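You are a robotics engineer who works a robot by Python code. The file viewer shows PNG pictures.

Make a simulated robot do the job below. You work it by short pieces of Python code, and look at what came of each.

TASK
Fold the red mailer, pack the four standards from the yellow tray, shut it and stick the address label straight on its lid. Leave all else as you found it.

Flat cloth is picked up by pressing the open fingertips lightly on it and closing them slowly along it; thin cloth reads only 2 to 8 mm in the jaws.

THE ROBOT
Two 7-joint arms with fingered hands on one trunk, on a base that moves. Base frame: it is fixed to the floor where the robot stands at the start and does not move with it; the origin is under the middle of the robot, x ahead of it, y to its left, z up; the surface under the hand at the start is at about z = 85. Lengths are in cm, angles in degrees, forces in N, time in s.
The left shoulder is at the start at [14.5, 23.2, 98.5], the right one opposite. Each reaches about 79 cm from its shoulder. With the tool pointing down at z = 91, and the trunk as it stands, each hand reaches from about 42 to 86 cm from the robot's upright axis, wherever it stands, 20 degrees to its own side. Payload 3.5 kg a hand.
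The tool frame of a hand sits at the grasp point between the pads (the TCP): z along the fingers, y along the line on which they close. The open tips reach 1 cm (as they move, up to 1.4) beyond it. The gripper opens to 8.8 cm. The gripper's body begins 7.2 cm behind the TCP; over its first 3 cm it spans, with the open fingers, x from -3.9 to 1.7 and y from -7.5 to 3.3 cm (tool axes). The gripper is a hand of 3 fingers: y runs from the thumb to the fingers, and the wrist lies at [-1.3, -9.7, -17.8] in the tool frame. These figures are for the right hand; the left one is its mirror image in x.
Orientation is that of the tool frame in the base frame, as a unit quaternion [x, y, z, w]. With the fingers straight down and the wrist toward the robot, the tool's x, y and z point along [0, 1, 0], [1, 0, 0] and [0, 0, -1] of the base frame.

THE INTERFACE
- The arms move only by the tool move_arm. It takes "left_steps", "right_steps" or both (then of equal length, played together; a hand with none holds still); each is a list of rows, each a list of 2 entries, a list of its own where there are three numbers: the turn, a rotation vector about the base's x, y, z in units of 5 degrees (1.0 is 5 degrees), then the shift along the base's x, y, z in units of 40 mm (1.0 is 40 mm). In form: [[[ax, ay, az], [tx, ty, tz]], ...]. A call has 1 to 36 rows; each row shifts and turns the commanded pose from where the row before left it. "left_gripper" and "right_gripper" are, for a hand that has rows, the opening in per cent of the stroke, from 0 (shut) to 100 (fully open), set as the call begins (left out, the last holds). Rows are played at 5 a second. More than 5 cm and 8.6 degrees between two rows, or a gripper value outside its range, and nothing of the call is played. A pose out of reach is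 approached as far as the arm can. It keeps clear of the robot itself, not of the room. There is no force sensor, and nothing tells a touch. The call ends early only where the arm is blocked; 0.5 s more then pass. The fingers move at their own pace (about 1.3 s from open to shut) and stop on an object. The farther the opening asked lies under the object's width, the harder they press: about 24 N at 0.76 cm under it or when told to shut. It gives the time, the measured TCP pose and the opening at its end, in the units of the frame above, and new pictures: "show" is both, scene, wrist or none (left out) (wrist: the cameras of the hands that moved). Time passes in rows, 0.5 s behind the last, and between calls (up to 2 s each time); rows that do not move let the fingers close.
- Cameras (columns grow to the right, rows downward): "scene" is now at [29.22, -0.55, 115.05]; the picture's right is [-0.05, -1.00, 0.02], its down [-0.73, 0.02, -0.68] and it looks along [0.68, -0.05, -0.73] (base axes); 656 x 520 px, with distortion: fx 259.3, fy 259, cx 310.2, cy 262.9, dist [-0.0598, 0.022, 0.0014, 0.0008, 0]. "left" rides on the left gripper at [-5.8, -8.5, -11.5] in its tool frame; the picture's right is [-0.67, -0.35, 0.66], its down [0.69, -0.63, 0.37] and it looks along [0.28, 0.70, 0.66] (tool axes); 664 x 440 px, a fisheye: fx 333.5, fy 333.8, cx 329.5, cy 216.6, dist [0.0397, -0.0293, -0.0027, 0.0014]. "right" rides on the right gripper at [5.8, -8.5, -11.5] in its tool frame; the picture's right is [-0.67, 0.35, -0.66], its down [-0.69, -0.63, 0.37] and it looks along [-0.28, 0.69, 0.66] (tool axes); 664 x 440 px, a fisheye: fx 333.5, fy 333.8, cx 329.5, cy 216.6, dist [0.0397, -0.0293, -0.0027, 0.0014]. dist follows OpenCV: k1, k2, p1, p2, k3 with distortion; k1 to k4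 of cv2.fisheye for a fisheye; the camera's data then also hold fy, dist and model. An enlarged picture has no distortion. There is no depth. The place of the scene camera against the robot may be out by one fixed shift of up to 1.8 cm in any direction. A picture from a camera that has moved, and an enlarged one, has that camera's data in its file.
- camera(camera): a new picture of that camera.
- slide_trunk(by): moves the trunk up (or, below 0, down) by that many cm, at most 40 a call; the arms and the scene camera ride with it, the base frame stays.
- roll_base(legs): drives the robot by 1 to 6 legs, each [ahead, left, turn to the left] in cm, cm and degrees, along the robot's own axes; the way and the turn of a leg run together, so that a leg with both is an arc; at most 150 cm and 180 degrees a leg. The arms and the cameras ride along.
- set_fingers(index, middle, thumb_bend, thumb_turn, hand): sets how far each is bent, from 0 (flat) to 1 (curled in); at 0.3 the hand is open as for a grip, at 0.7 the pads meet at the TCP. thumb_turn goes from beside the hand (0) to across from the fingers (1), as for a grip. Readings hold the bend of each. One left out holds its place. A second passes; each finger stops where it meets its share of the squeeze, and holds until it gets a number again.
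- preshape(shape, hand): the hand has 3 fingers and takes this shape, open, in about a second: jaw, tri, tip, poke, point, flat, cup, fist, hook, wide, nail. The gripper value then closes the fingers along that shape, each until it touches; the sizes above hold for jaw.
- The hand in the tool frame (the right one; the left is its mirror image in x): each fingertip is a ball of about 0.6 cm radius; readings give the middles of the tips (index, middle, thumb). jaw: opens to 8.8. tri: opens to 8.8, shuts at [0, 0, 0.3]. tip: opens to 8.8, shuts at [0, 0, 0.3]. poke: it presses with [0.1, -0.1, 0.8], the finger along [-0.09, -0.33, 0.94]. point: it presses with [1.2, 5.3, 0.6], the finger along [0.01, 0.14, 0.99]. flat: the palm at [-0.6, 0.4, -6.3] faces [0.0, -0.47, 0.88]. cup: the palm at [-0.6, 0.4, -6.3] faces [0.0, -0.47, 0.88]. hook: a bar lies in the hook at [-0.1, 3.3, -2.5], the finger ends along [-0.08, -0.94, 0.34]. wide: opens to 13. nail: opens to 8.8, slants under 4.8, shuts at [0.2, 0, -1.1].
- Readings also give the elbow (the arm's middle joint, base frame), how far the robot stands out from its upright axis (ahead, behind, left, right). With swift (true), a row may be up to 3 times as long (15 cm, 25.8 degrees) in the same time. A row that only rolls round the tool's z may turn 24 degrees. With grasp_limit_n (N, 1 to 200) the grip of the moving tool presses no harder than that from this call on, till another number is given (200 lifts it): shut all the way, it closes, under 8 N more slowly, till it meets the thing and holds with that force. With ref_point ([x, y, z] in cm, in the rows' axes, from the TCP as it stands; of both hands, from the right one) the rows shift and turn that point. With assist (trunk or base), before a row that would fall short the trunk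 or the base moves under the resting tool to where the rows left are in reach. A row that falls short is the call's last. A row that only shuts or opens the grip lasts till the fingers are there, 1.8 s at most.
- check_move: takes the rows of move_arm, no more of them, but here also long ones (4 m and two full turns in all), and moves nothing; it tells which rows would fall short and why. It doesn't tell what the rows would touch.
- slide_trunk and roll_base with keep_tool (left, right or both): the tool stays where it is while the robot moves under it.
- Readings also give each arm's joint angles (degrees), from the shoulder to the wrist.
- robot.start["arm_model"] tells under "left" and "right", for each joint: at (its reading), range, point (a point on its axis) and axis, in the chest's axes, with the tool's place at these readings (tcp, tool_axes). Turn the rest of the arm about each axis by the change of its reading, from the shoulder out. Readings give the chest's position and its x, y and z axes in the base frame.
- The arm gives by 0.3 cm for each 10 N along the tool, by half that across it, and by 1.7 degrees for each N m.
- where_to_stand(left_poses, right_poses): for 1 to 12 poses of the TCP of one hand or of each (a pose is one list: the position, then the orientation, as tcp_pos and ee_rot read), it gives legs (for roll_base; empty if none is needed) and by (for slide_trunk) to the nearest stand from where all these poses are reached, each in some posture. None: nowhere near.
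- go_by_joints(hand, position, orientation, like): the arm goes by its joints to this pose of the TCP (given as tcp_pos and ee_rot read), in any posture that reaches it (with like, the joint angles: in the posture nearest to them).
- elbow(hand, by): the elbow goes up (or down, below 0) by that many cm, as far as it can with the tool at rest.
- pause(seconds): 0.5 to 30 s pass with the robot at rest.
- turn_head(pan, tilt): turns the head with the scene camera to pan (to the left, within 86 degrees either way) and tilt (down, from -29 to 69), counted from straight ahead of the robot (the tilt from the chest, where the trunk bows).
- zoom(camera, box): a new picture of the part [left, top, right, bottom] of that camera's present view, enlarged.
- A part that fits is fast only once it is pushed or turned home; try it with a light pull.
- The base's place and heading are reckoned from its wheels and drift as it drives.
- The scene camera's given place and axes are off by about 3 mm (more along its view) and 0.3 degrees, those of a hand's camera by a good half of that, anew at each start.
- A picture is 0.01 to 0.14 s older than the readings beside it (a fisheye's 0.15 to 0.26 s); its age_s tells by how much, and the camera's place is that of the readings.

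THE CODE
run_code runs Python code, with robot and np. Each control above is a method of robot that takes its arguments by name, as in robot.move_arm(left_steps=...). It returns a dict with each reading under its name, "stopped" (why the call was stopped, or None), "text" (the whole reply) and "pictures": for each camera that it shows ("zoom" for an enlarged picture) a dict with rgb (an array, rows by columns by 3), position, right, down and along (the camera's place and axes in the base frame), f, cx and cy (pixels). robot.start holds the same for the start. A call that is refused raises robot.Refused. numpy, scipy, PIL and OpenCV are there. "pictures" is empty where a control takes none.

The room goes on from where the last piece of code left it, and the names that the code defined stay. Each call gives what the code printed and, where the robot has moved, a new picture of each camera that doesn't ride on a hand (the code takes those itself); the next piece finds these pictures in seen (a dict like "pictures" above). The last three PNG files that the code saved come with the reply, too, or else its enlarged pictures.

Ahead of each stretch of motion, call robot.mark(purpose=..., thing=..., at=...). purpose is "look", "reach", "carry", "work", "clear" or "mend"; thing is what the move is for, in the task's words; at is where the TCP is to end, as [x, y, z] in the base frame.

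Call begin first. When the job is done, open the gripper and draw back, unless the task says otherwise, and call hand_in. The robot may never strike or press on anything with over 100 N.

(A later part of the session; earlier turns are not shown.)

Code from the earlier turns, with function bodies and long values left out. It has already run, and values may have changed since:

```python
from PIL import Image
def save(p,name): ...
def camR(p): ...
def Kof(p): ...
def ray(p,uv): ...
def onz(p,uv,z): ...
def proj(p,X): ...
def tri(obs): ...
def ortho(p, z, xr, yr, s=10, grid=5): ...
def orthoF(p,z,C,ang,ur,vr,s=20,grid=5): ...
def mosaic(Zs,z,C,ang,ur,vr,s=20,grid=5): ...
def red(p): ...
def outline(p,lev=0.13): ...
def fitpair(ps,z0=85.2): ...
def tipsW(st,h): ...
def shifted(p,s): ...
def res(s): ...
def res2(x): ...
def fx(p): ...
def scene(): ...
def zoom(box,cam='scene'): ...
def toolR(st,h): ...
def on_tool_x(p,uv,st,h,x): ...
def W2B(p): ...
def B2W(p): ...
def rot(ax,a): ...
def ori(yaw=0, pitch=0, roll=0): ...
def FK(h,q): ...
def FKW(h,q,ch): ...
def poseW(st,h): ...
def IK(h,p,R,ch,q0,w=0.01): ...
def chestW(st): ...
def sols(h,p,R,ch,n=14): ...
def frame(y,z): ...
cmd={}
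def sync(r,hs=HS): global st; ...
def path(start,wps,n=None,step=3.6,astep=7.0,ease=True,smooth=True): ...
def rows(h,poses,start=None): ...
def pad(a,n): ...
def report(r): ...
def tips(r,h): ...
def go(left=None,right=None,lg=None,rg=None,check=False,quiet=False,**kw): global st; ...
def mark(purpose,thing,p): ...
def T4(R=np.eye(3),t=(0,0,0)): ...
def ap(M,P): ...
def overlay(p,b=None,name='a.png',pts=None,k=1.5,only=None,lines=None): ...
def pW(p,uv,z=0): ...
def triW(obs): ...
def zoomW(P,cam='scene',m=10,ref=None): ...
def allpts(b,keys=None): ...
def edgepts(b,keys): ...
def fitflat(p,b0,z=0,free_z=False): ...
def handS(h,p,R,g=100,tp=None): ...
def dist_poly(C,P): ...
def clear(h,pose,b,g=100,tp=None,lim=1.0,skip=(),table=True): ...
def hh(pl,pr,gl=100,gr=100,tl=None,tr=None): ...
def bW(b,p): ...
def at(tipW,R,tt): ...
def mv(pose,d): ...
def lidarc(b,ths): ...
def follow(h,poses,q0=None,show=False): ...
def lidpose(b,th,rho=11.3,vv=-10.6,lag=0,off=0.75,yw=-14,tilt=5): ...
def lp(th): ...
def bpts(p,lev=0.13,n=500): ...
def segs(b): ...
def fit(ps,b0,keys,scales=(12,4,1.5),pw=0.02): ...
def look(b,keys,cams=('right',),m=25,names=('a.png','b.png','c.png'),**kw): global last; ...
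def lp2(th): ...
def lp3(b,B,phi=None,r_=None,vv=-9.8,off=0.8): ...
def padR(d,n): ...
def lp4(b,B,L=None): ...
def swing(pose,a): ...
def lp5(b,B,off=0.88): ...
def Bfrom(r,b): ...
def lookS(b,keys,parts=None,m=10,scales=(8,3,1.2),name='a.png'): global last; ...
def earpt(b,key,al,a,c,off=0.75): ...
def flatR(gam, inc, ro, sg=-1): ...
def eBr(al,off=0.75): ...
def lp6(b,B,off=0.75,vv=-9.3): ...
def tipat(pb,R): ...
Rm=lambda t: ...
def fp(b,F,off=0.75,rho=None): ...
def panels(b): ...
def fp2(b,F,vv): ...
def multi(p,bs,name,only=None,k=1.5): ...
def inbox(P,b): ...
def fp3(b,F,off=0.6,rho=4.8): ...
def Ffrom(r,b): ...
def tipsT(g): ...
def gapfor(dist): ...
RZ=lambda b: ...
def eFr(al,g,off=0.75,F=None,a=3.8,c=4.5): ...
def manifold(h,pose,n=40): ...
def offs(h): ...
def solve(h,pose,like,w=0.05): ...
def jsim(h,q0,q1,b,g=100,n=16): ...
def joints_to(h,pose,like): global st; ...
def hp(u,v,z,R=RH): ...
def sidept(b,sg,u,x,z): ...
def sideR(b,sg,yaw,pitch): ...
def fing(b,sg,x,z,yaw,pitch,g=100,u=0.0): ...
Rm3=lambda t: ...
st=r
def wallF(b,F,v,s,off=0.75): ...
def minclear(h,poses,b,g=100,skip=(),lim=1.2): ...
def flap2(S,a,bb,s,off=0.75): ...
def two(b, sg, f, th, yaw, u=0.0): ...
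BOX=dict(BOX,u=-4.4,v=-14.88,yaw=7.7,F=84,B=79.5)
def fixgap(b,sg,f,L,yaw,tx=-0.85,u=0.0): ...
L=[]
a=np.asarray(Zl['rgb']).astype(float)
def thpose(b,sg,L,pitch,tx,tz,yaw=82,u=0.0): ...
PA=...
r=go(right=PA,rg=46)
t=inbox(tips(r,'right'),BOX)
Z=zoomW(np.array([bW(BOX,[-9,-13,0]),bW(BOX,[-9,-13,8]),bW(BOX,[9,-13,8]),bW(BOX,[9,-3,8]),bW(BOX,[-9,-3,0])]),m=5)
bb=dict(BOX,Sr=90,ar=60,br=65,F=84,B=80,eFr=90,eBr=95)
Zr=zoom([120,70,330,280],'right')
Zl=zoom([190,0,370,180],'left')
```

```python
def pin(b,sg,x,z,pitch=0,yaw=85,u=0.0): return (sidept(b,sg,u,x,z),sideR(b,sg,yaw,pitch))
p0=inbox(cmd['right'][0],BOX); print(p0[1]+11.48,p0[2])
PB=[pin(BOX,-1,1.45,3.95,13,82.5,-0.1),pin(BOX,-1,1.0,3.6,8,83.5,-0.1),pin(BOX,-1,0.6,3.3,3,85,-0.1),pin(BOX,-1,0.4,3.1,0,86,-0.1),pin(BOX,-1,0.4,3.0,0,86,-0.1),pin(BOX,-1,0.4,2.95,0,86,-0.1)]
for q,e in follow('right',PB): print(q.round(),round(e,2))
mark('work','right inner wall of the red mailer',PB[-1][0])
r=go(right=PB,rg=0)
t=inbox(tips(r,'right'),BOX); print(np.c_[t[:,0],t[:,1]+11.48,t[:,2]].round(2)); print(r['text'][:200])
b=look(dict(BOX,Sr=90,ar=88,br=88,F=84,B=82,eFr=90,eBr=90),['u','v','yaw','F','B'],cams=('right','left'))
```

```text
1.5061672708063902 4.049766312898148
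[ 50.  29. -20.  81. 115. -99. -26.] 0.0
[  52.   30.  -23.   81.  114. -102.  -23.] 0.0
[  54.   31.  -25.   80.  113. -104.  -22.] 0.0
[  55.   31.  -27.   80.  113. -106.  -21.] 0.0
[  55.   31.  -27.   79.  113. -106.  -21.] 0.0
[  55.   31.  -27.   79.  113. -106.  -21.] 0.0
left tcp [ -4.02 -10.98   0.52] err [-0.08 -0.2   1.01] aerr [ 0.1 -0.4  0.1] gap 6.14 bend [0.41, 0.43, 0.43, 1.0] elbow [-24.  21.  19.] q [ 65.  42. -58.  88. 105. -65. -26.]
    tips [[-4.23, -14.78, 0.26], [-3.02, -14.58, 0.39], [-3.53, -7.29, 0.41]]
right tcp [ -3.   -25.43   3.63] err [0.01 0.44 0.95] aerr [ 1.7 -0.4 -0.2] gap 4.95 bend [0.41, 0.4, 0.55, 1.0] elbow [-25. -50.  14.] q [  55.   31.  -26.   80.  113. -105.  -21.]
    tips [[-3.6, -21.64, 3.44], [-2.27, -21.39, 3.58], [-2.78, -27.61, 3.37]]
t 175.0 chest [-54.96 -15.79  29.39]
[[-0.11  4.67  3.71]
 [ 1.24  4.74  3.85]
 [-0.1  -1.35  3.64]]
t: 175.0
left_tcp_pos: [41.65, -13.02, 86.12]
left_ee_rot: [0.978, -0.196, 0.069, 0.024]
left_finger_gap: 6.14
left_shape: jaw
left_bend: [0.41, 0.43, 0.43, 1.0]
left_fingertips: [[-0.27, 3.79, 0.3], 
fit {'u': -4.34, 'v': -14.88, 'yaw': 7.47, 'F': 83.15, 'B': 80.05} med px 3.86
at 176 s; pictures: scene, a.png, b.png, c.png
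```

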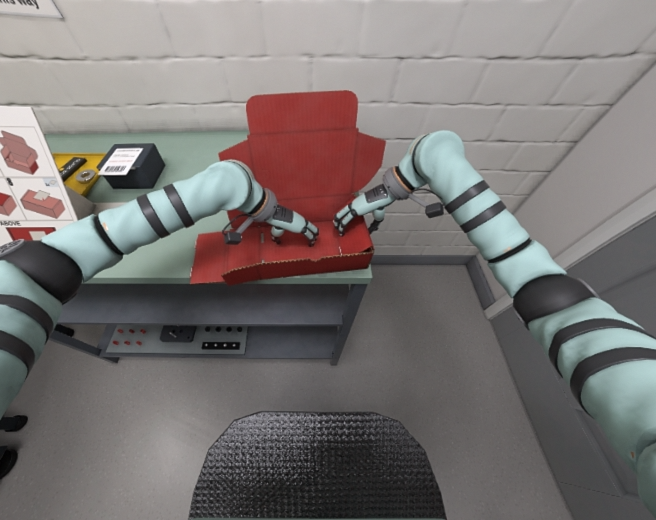

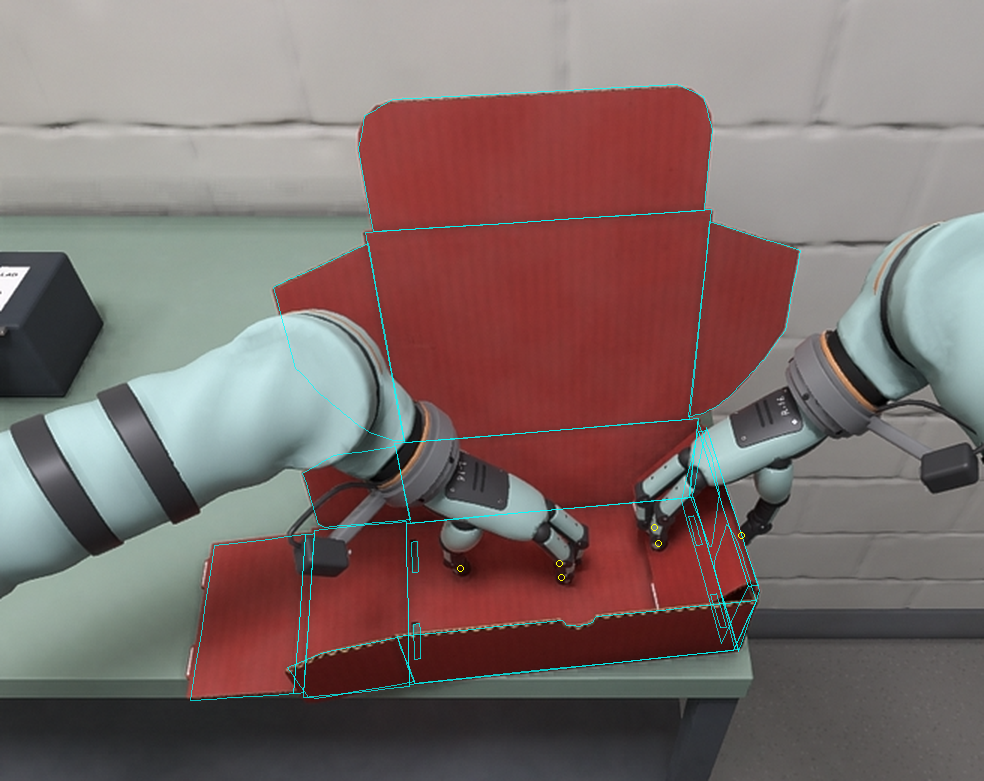

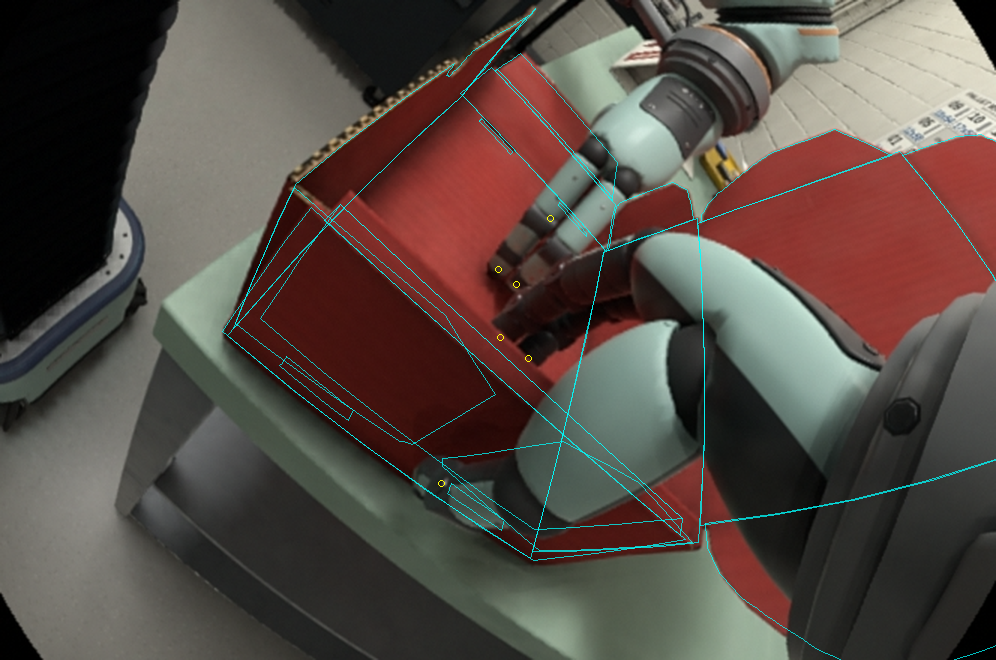

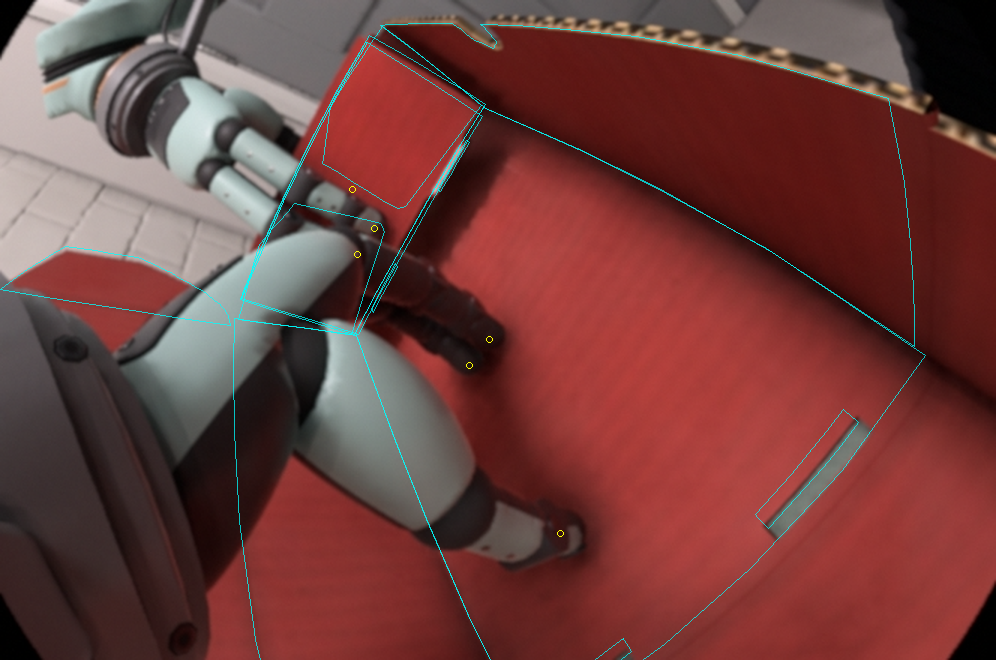

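```python
Z=zoomW(np.array([bW(BOX,[-9,-13,0]),bW(BOX,[-9,-13,8]),bW(BOX,[9,-13,8]),bW(BOX,[9,-3,8]),bW(BOX,[-9,-3,0])]),m=5)
def gam(p,name,g=0.7,k=1.5):
    a=np.asarray(p['rgb']).astype(float); Image.fromarray(np.clip((a/255)**g*255,0,255).astype(np.uint8)).resize((int(a.shape[1]*k),int(a.shape[0]*k)),Image.LANCZOS).save(name)
gam(Z,'a.png',0.8)
Zr=zoom([140,80,300,240],'right'); gam(Zr,'b.png',0.8)
Zl=zoom([190,0,370,200],'left'); gam(Zl,'c.png',0.7)
```

```text
at 181 s; pictures: a.png, b.png, c.png
```

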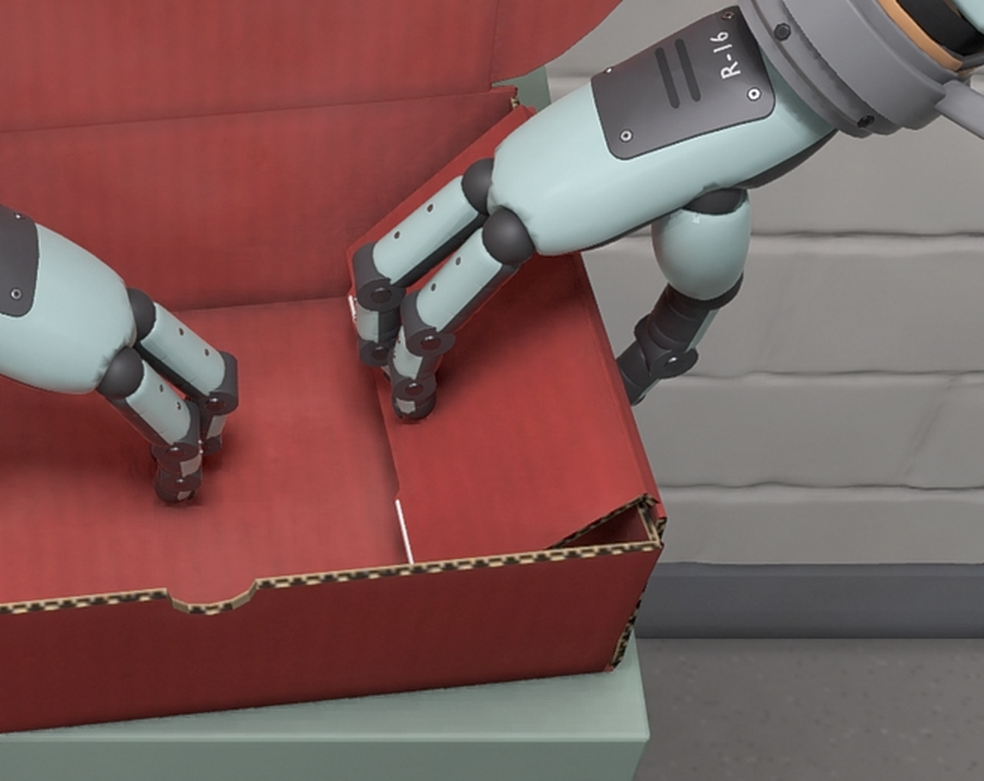

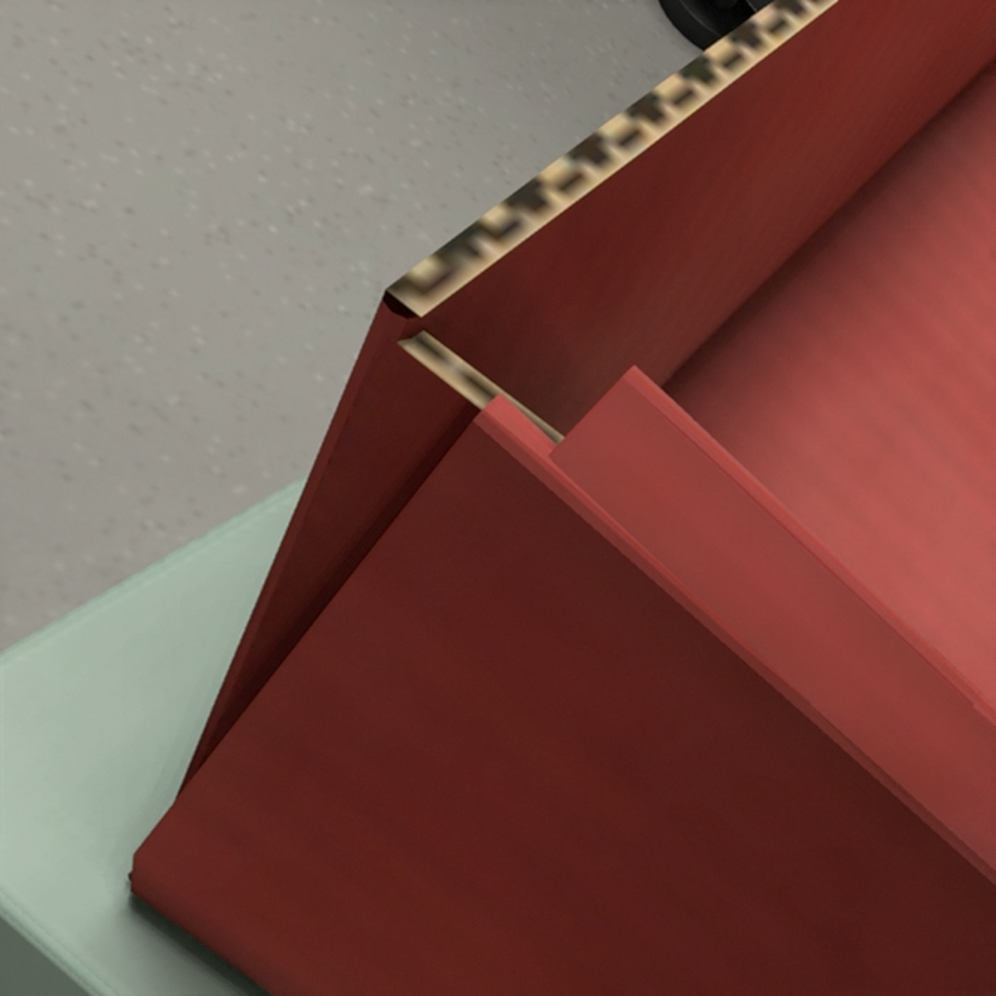

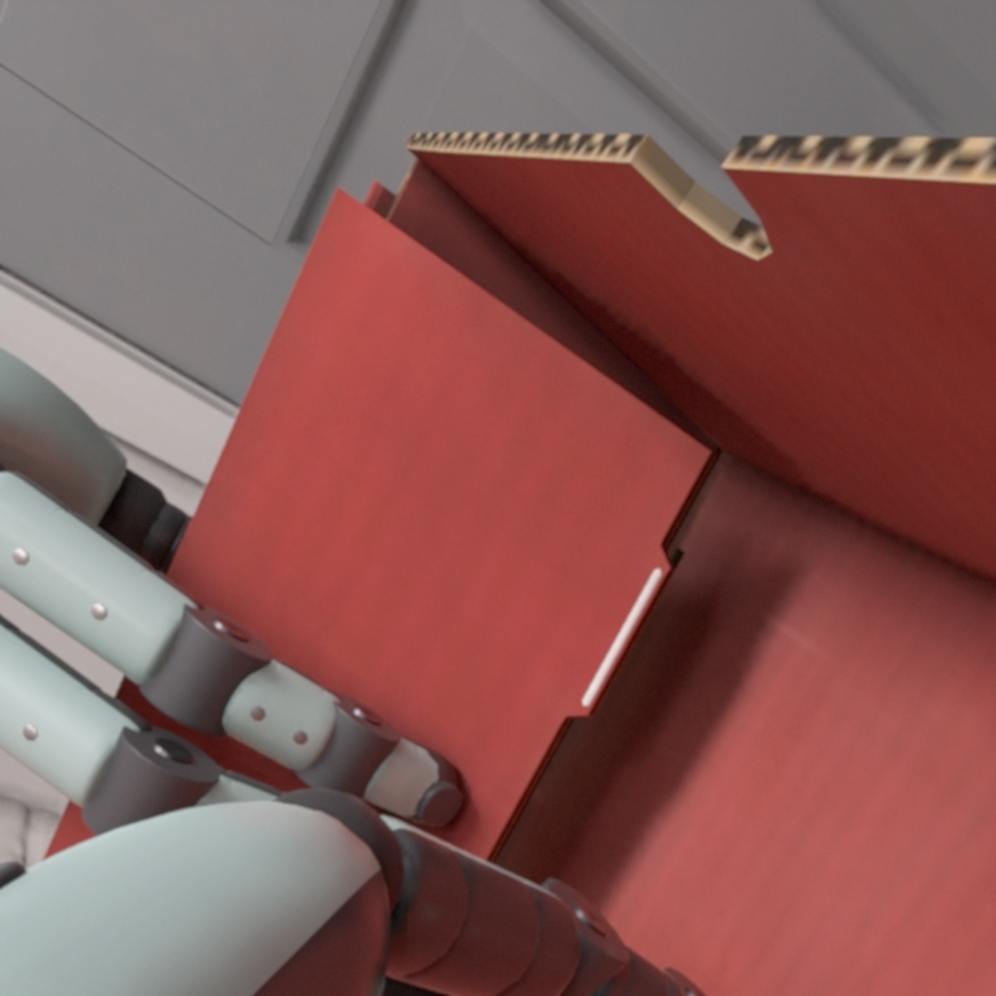

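```python
bb=dict(BOX,Sr=88,ar=45,br=88,F=82.5,B=80,eFr=92,eBr=93)
b=lookS(bb,['u','v','yaw','F','B','L','eFl','eBl','br'],name='a.png')
BOX=dict(b)
G=85; TT=tipsT(G)*[-1,1,1]; tth=TT[2]; tfm=TT[:2].mean(0)
def RL(yaw=0,roll=-55,pitch=0): return RZ(BOX)@rot('v',-pitch)@ori(yaw,0,roll)
def eF(al,c=5.5,a=4.2,off=0.75,yaw=0,roll=-55): return at(earpt(BOX,'eFl',al,a,c,off),RL(yaw,roll),tth)
def eB(al,c=5.5,a=4.0,off=0.75,yaw=0,roll=-55): return at(earpt(BOX,'eBl',al,a,c,off),RL(yaw,roll),tfm)
for roll in (-40,-50,-60):
  for nm,P in (('F0',eF(0,roll=roll)),('F115',eF(115,roll=roll)),('B0',eB(0,roll=roll,yaw=-10)),('B145',eB(145,roll=roll))):
    q,e=solve('left',P,st['left_joint angles']); print(roll,nm,q.round(),round(e,2),FKW('left',q,chestW(st))[2][3].round())
print(robot.start['arm_model']['left']['range'])
```

```text
fit {'u': -4.41, 'v': -14.68, 'yaw': 6.96, 'F': 84.07, 'B': 78.09, 'L': 3.64, 'eFl': -8.2, 'eBl': -1.89, 'br': 94.53} med px 0.95
-40 F0 [ 14.  35.  -7. 126.  66. -81.  77.] 0.02 [-45.  25.   4.]
-40 F115 [ 29.  28. -16. 113.  59. -81.  81.] 0.02 [-37.  20.   5.]
-40 B0 [ 40.  61. -37. 102.  86. -45.  58.] 0.02 [-35.  32.  18.]
-40 B145 [ 28.  22. -16. 116.  55. -87.  83.] 0.02 [-37.  17.   3.]
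-50 F0 [ 10.  34.  -4. 124.  70. -70.  69.] 0.02 [-47.  25.   4.]
-50 F115 [ 25.  26. -12. 112.  62. -71.  74.] 0.02 [-39.  20.   4.]
-50 B0 [ 60.  73. -72.  99. 122. -14.  25.] 0.02 [-33.  33.  26.]
-50 B145 [ 24.  19. -12. 115.  57. -76.  76.] 0.02 [-40.  17.   2.]
-60 F0 [  7.  35.  -4. 120.  77. -56.  61.] 0.02 [-48.  25.   4.]
-60 F115 [ 21.  25. -10. 109.  67. -60.  67.] 0.02 [-41.  20.   3.]
-60 B0 [ 42.  66. -49.  94. 133. -24.  14.] 0.01 [-36.  33.  19.]
-60 B145 [ 20.  18.  -9. 112.  62. -65.  68.] 0.02 [-42.  16.   1.]
[[-66.0, 170.0], [-23.0, 147.0], [-147.0, 147.0], [2.0, 144.0], [-164.0, 164.0], [-164.0, 164.0], [-172.0, 172.0]]
at 183 s; pictures: a.png
```

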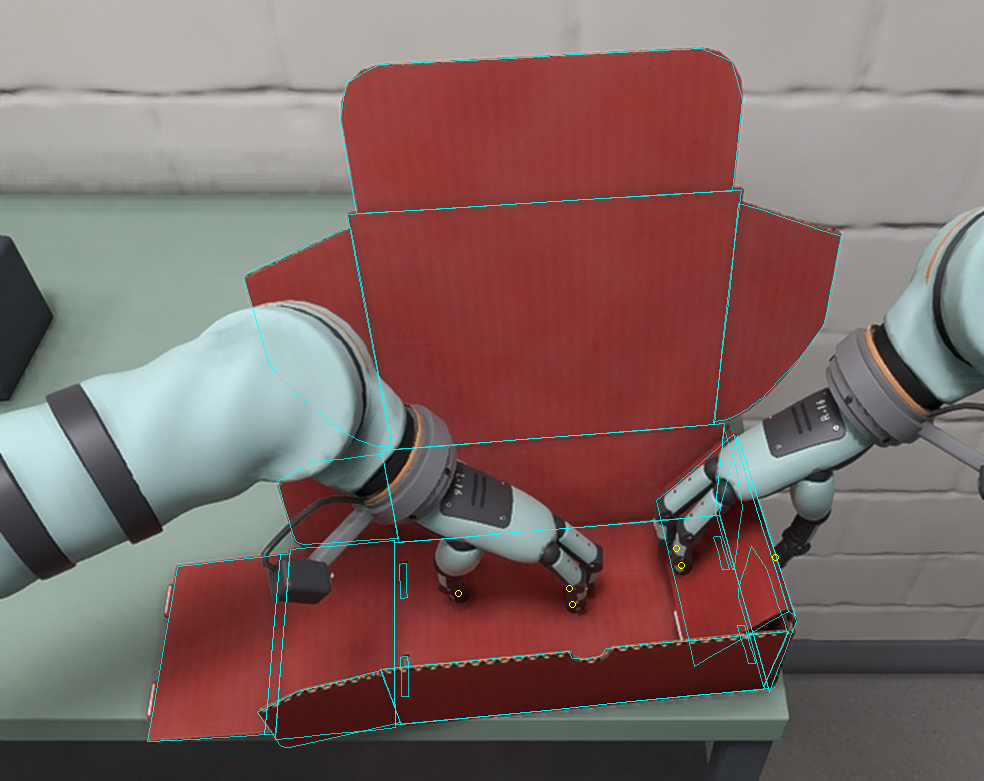

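```python
BOX=dict(BOX,u=-4.4,v=-14.75,yaw=7.3,F=83,B=79.5,L=1.5,eFl=-7,eBl=-1)
tix=TT[0]; RO=-45
def eF(al,c=5.5,a=4.2,off=0.75,yaw=0,roll=RO): return at(earpt(BOX,'eFl',al,a,c,off),RL(yaw,roll),tth)
def eB(al,c=5.5,a=4.3,off=0.75,yaw=0,roll=RO): return at(earpt(BOX,'eBl',al,a,c,off),RL(yaw,roll),tix)
def thB(p,yaw=0,roll=RO): return at(bW(BOX,p),RL(yaw,roll),tth)
def ixB(p,yaw=0,roll=RO): return at(bW(BOX,p),RL(yaw,roll),tix)
pl=poseW(st,'left')
wl=[(pl[0]+[0,0.3,2.0],pl[1]),(bW(BOX,[0.3,9,6.0]),RL(-68,-8)),(bW(BOX,[-2.0,13.5,9.0]),RL(-35,-28)),thB([-9.6,17.0,8.3],-8,-42),eF(-7,5.5,4.4,1.6)]
PL1=path(cmd['left'],wl,step=3.0,astep=7.8); print(len(PL1),minclear('left',PL1[1:],BOX,G))
arcF=[(al,eF(al,5.4)) for al in (0,20,40,60,80,100,115)]
for al,P in arcF: print(al,clear('left',P,dict(BOX,eFl=al),G,lim=0.9))
PL2=path(wl[-1],[P for _,P in arcF],step=2.0)
w3=[thB([-3.9,13.5,4.3]),thB([-3.0,17.8,4.3],-3),ixB([8.0,19.4,4.3],-8),ixB([9.7,17.9,4.3],-10),eB(0,5.6,4.3,1.3,-10)]
PL3=path(arcF[-1][1],w3,step=2.6); print(len(PL2),len(PL3),minclear('left',PL3[2:],dict(BOX,eFl=52),G))
arcB=[(al,eB(al,c,yaw=y)) for al,c,y in ((15,5.6,-12),(32,5.6,-12),(45,5.5,-8),(55,5.2,-2))]
for al,P in arcB: print(al,clear('left',P,dict(BOX,eFl=52,eBl=al),G,lim=1.2),inbox(P[0]+P[1]@tth,BOX).round(1))
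for v in (14,13,12,11,10,9,8,7.5,7):
    P=(bW(BOX,[0.1,v+0.1,4.3]),RL(0,RO)); out=[]
    for k in ('eFl','eBl'):
        for al in np.arange(175,20,-1.):
            d=[x for n,x in clear('left',P,dict(BOX,**{k:al}),G,lim=0.05).items() if n.endswith(k)]
            if d: break
        out.append(al)
    print(v,out,{k:x for k,x in clear('left',P,dict(BOX,eFl=out[0]+1,eBl=out[1]+1),G,lim=0.6).items()})
```

```text
17 {'th/eFl': (-0.14, 15), 'thtip/eFl': (0.55, 14)}
0 {'th/eFl': -0.64, 'thtip/eFl': 0.06}
20 {'th/eFl': -0.31, 'thtip/eFl': 0.06}
40 {'th/eFl': 0.11, 'thtip/eFl': 0.06}
60 {'th/eFl': 0.29, 'thtip/eFl': 0.06}
80 {'th/eFl': 0.44, 'thtip/eFl': 0.06}
100 {'th/eFl': 0.54, 'thtip/eFl': 0.06}
115 {'th/eFl': 0.57, 'thtip/eFl': 0.06}
8 8 {'th/eFl': (-0.11, 0), 'thtip/eFl': (-0.26, 0), 'idxtip/eBl': (0.53, 5), 'idx/eBl': (0.3, 5), 'mid/eBl': (0.78, 5), 'midtip/eBl': (0.91, 5)}
15 {'idx/eBl': 0.13, 'idxtip/eBl': 0.08, 'mid/eBl': 0.77, 'midtip/eBl': 0.73} [-1.  18.9  4.1]
32 {'idx/eBl': 0.25, 'idxtip/eBl': 0.08, 'mid/eBl': 1.11, 'midtip/eBl': 0.94} [-2.6 18.5  4.4]
45 {'idx/eBl': 0.3, 'idxtip/eBl': 0.08, 'midtip/eBl': 1.01} [-3.7 17.2  4.6]
55 {'th/eFl': 0.65, 'thtip/eFl': 0.51, 'idx/eBl': 0.33, 'idxtip/eBl': 0.08, 'midtip/eBl': 1.02} [-4.3 15.4  4.6]
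14 [np.float64(60.0), np.float64(65.0)] {'th/eFl': 0.34, 'thtip/eFl': 0.1, 'idx/eBl': 0.36, 'idxtip/eBl': 0.06}
13 [np.float64(72.0), np.float64(79.0)] {'th/eFl': 0.39, 'thtip/eFl': 0.06, 'idx/eBl': 0.47, 'idxtip/eBl': 0.11}
12 [np.float64(87.0), np.float64(94.0)] {'th/eFl': 0.48, 'thtip/eFl': 0.06, 'idx/eBl': 0.5, 'idxtip/eBl': 0.1}
11 [np.float64(104.0), np.float64(109.0)] {'th/eFl': 0.6, 'thtip/eFl': 0.11, 'idx/eBl': 0.49, 'idxtip/eBl': 0.08}
10 [np.float64(119.0), np.float64(123.0)] {'thtip/eFl': 0.11, 'idx/eBl': 0.51, 'idxtip/eBl': 0.12}
9 [np.float64(131.0), np.float64(133.0)] {'thtip/eFl': 0.11, 'idx/eBl': 0.43, 'idxtip/eBl': 0.07}
8 [np.float64(140.0), np.float64(141.0)] {'th/eFl': 0.58, 'thtip/eFl': 0.1, 'idx/eBl': 0.4, 'idxtip/eBl': 0.07, 'midtip/eBl': 0.48}
7.5 [np.float64(143.0), np.float64(145.0)] {'th/eFl': 0.52, 'thtip/eFl': 0.05, 'idx/eBl': 0.45, 'idxtip/eBl': 0.14, 'midtip/eBl': 0.49}
7 [np.float64(147.0), np.float64(147.0)] {'th/eFl': 0.59, 'thtip/eFl': 0.14, 'idx/eBl': 0.37, 'idxtip/eBl': 0.06, 'midtip/eBl': 0.38}
at 183 s; pictures: none, as the robot has not moved
```

```python
wl=[(pl[0]+[0,0.3,2.0],pl[1]),(bW(BOX,[0.3,9,6.0]),RL(-68,-8)),(bW(BOX,[-2.3,13.5,9.3]),RL(-35,-28)),thB([-10.3,17.0,8.6],-8,-42),eF(-7,5.6,4.4,2.1)]
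PL1=path(cmd['left'],wl,step=3.0,astep=8.2); print(len(PL1),minclear('left',PL1[1:],BOX,G))
PL2=path(wl[-1],[P for _,P in arcF],step=2.0)
w3=[thB([-4.2,13.5,4.3]),thB([-3.2,17.8,4.3],-3),ixB([7.6,19.6,4.3],-8)]
PL3=path(arcF[-1][1],w3,step=2.8)
PA=PL1+PL2+[PL2[-1]]+PL3; print(len(PA))
Q=follow('left',PA)
for q,e in Q[::3]: print(q.round(),round(e,2))
pr=poseW(st,'right'); PRr=[((pr[0]+[0,-0.05,-0.85]),cmd['right'][1])]
go(left=PA,right=PRr,check=True)
```

```text
17 {'th/eFl': (0.34, 15), 'thtip/eFl': (1.14, 14)}
32
[ 66.  42. -58.  88. 107. -66. -25.] 0.0
[ 68.  49. -58.  94. 108. -65.  -5.] 0.0
[ 67.  58. -58. 100. 108. -61.  16.] 0.0
[ 63.  69. -56. 110. 105. -52.  38.] 0.0
[ 51.  79. -52. 123.  84. -39.  68.] 0.01
[ 28.  75. -38. 131.  51. -42. 104.] 0.0
[ 29.  70. -39. 125.  49. -41. 102.] 0.0
[ 39.  64. -43. 116.  55. -43.  99.] 0.0
[ 43.  56. -45. 114.  52. -50. 103.] 0.0
[ 38.  62. -43. 118.  52. -45. 101.] 0.0
[ 42.  74. -49. 108.  83. -27.  63.] 0.01
32 rows: every row is in reach
left fingertips at the last pose, as now bent (base frame): [[51.9, 0.7, 89.6], [52.0, 1.5, 88.7], [45.3, 4.3, 89.1]]
right fingertips at the last pose, as now bent (base frame): [[37.8, -23.0, 88.0], [39.1, -23.2, 88.1], [36.2, -28.8, 88.1]]
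at 185 s; pictures: scene
```

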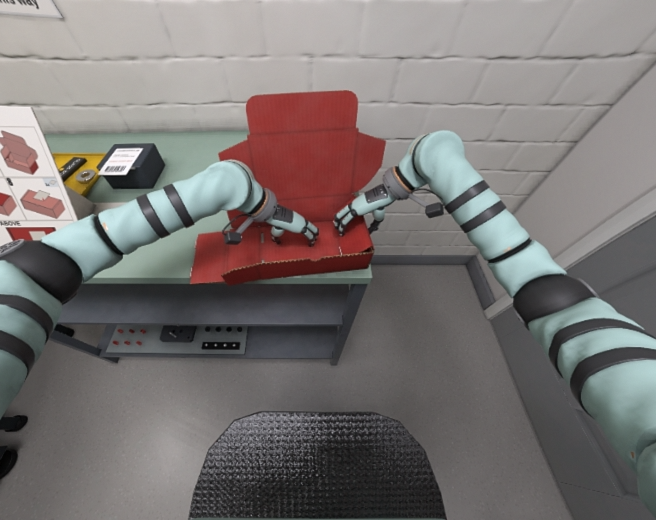

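```python
mark('reach','front-left ear of the red mailer',PL1[-1][0])
r=go(left=PL1,right=PRr,lg=G)
b=lookS(dict(BOX),['u','v','yaw','F','B','L','eFl','eBl','br'],name='a.png')
overlay(robot.camera(camera='left')['pictures']['left'],b,'b.png',tips(st,'left'))
overlay(robot.camera(camera='right')['pictures']['right'],b,'c.png',tips(st,'right'))
```

```text
left tcp [-12.89   1.     4.08] err [-0.19  0.15  0.21] aerr [-0.3  0.3  0. ] gap 7.33 bend [0.36, 0.36, 0.38, 0.98] elbow [-41.  36.  20.] q [ 26.  74. -40. 132.  42. -41. 110.]
    tips [[-8.58, 1.0, 4.16], [-8.67, 1.97, 3.25], [-17.28, 0.26, 3.94]]
right tcp [ -2.98 -24.9    3.32] err [0.02 0.58 0.54] aerr [ 1.1 -0.2 -0.2] gap 4.99 bend [0.42, 0.41, 0.55, 1.0] elbow [-25. -49.  14.] q [  56.   31.  -27.   80.  113. -105.  -21.]
    tips [[-3.69, -21.23, 3.06], [-2.35, -21.04, 3.19], [-2.77, -27.08, 3.08]]
t 189.4 chest [-54.83 -15.78  29.27]
fit {'u': -4.4, 'v': -14.72, 'yaw': 7.07, 'F': 84.89, 'B': 79.33, 'L': 2.12, 'eFl': -7.91, 'eBl': 1.19, 'br': 90.46} med px 0.68
at 193 s; pictures: scene, a.png, b.png, c.png
```

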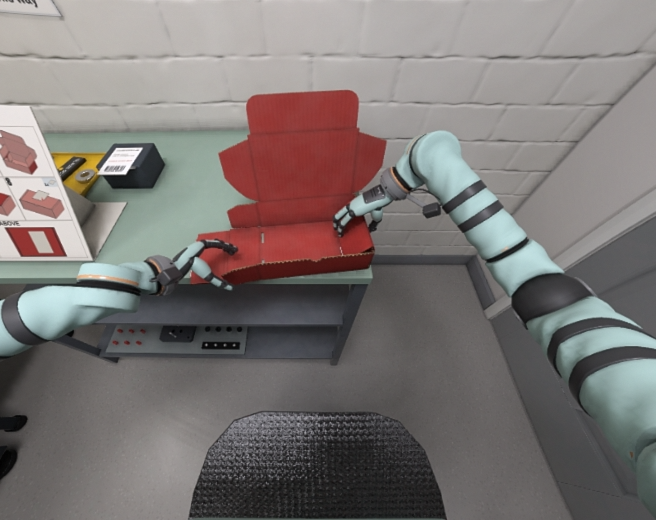

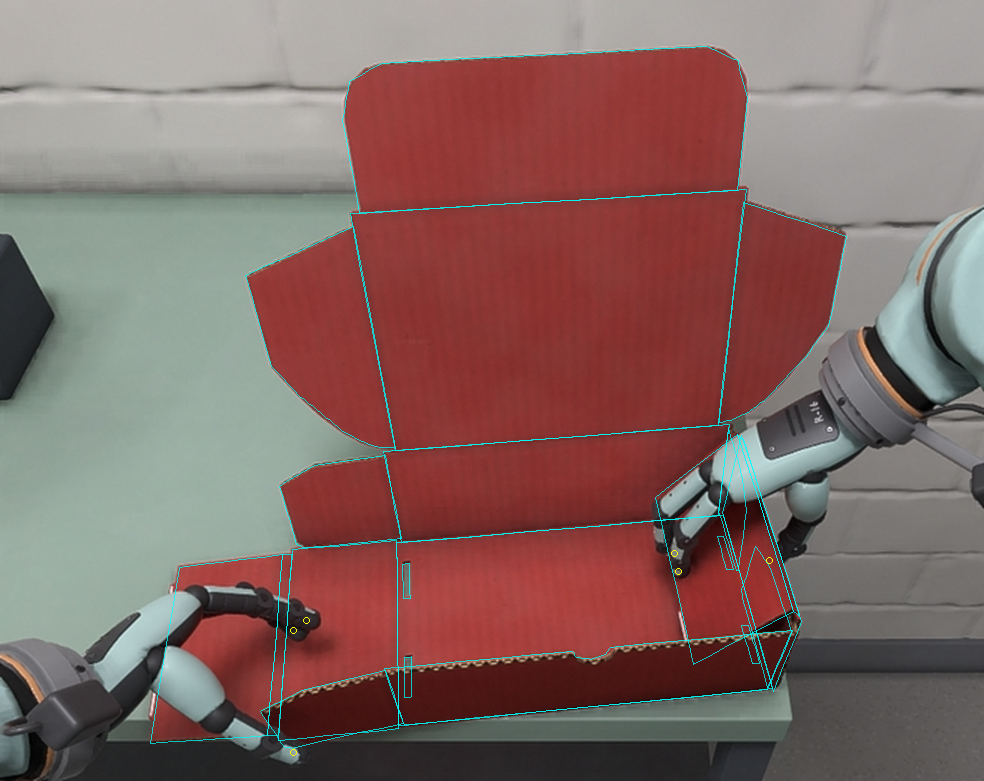

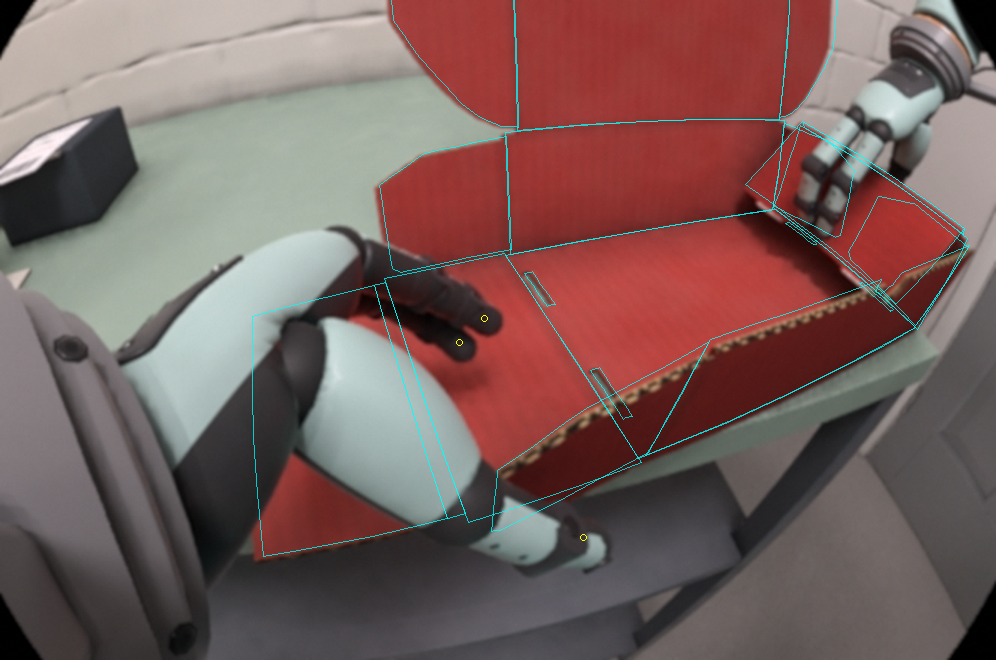

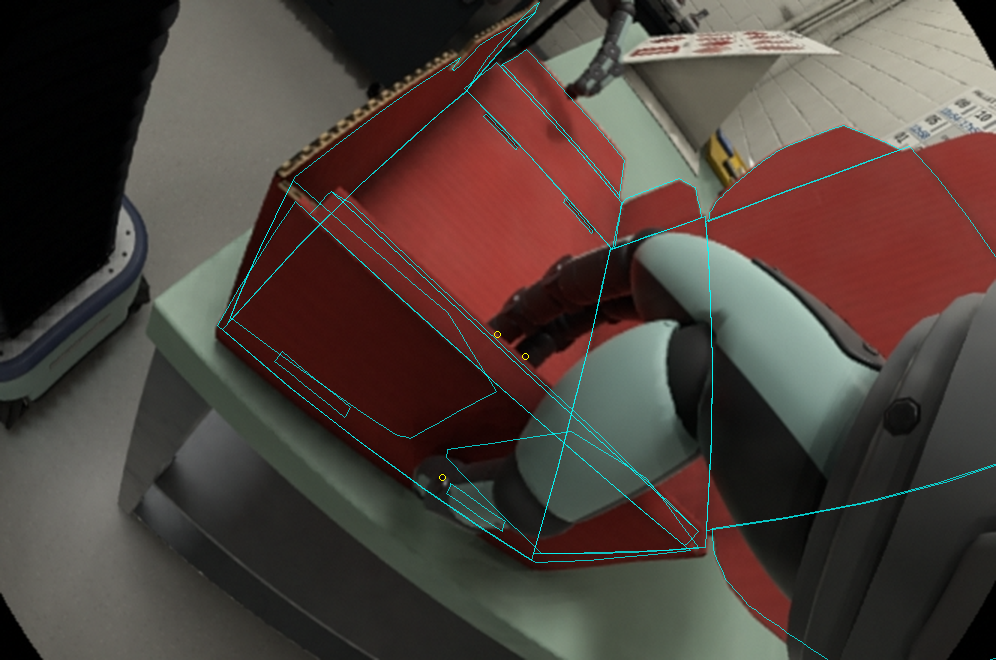

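```python
BOX=dict(BOX,u=-4.4,v=-14.72,yaw=7.1,F=84,eBl=1)
arcF=[(al,eF(al,5.7)) for al in (0,20,40,60,80,100,115)]
PL2=path(cmd['left'],[P for _,P in arcF],step=1.9)
mark('work','front-left ear of the red mailer',PL2[-1][0])
r=go(left=PL2)
b=lookS(dict(BOX,eFl=113),['u','v','yaw','F','B','L','eFl','eBl','br'],name='a.png')
overlay(robot.camera(camera='left')['pictures']['left'],b,'b.png',tips(st,'left'))
```

```text
left tcp [-3.59 -5.17  4.77] err [-0.04 -0.13  0.18] aerr [-0.1  0.4  0.2] gap 7.38 bend [0.36, 0.36, 0.37, 0.98] elbow [-33.  30.  18.] q [ 46.  58. -49. 114.  50. -48. 107.]
    tips [[0.72, -5.17, 4.84], [0.63, -4.2, 3.93], [-7.87, -5.93, 4.77]]
right tcp [ -2.8  -25.44   2.98] err [0.2  0.05 0.2 ] aerr [ 0.3 -0.2 -0.4] gap 4.99 bend [0.42, 0.43, 0.52, 1.0] elbow [-25. -49.  14.] q [  55.   31.  -27.   80.  112. -105.  -21.]
    tips [[-3.53, -21.9, 2.58], [-2.07, -21.78, 2.7], [-2.68, -27.72, 2.8]]
t 196.4 chest [-54.63 -15.84  29.45]
fit {'u': -3.41, 'v': -15.44, 'yaw': 2.16, 'F': 82.97, 'B': 79.29, 'L': 2.19, 'eFl': 130.38, 'eBl': 42.1, 'br': 88.98} med px 0.72
at 196 s; pictures: scene, a.png, b.png
```

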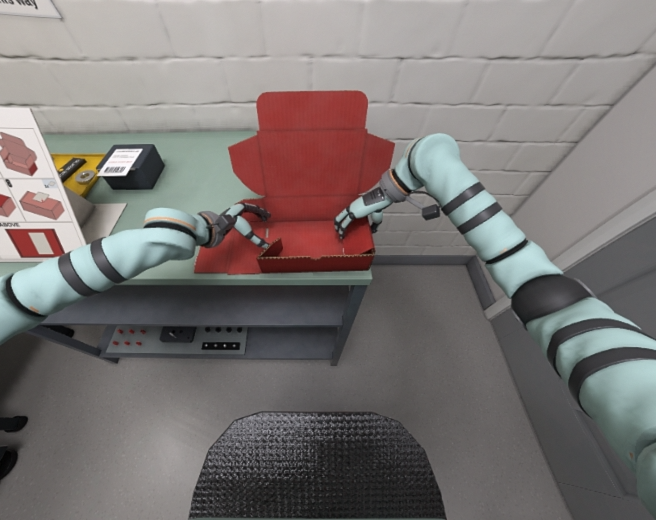

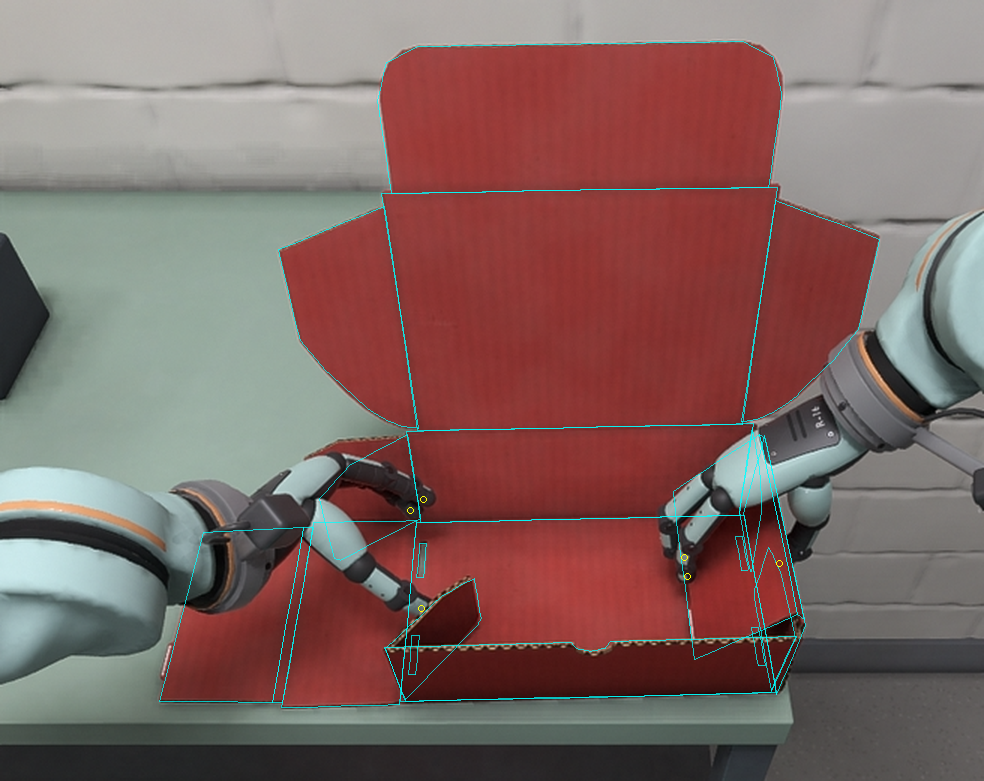

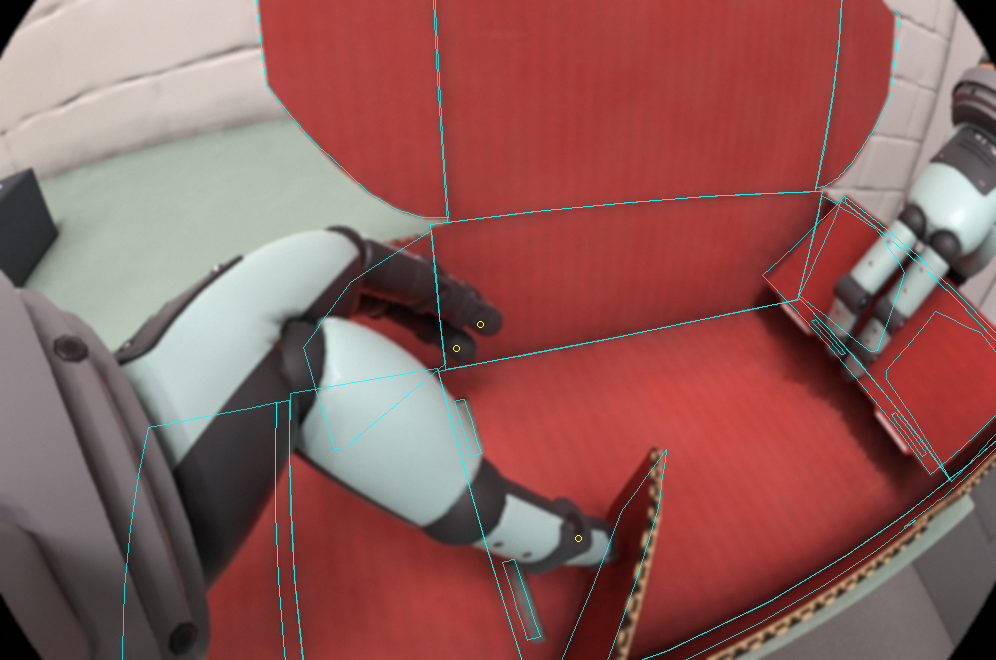

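```python
BOX=dict(b,eBl=0)
Zl=zoom([470,90,664,330],'left'); overlay(Zl,BOX,'b.png',tips(st,'right'),only=['br','ar','Sr','base'])
Z=zoomW(np.array([bW(BOX,[-9,-13,0]),bW(BOX,[-9,-13,8]),bW(BOX,[9,-13,8]),bW(BOX,[9,-3,8]),bW(BOX,[-9,-3,0])]),m=5); overlay(Z,BOX,'a.png',tips(st,'right'),only=['br','ar','Sr','F','B'])
t=inbox(tips(st,'right'),BOX); print(np.c_[t[:,0],t[:,1]+11.48,t[:,2]].round(2))
```

```text
[[-0.36  5.02  2.85]
 [ 1.1   5.09  2.97]
 [ 0.27 -0.82  3.07]]
at 196 s; pictures: b.png, a.png
```

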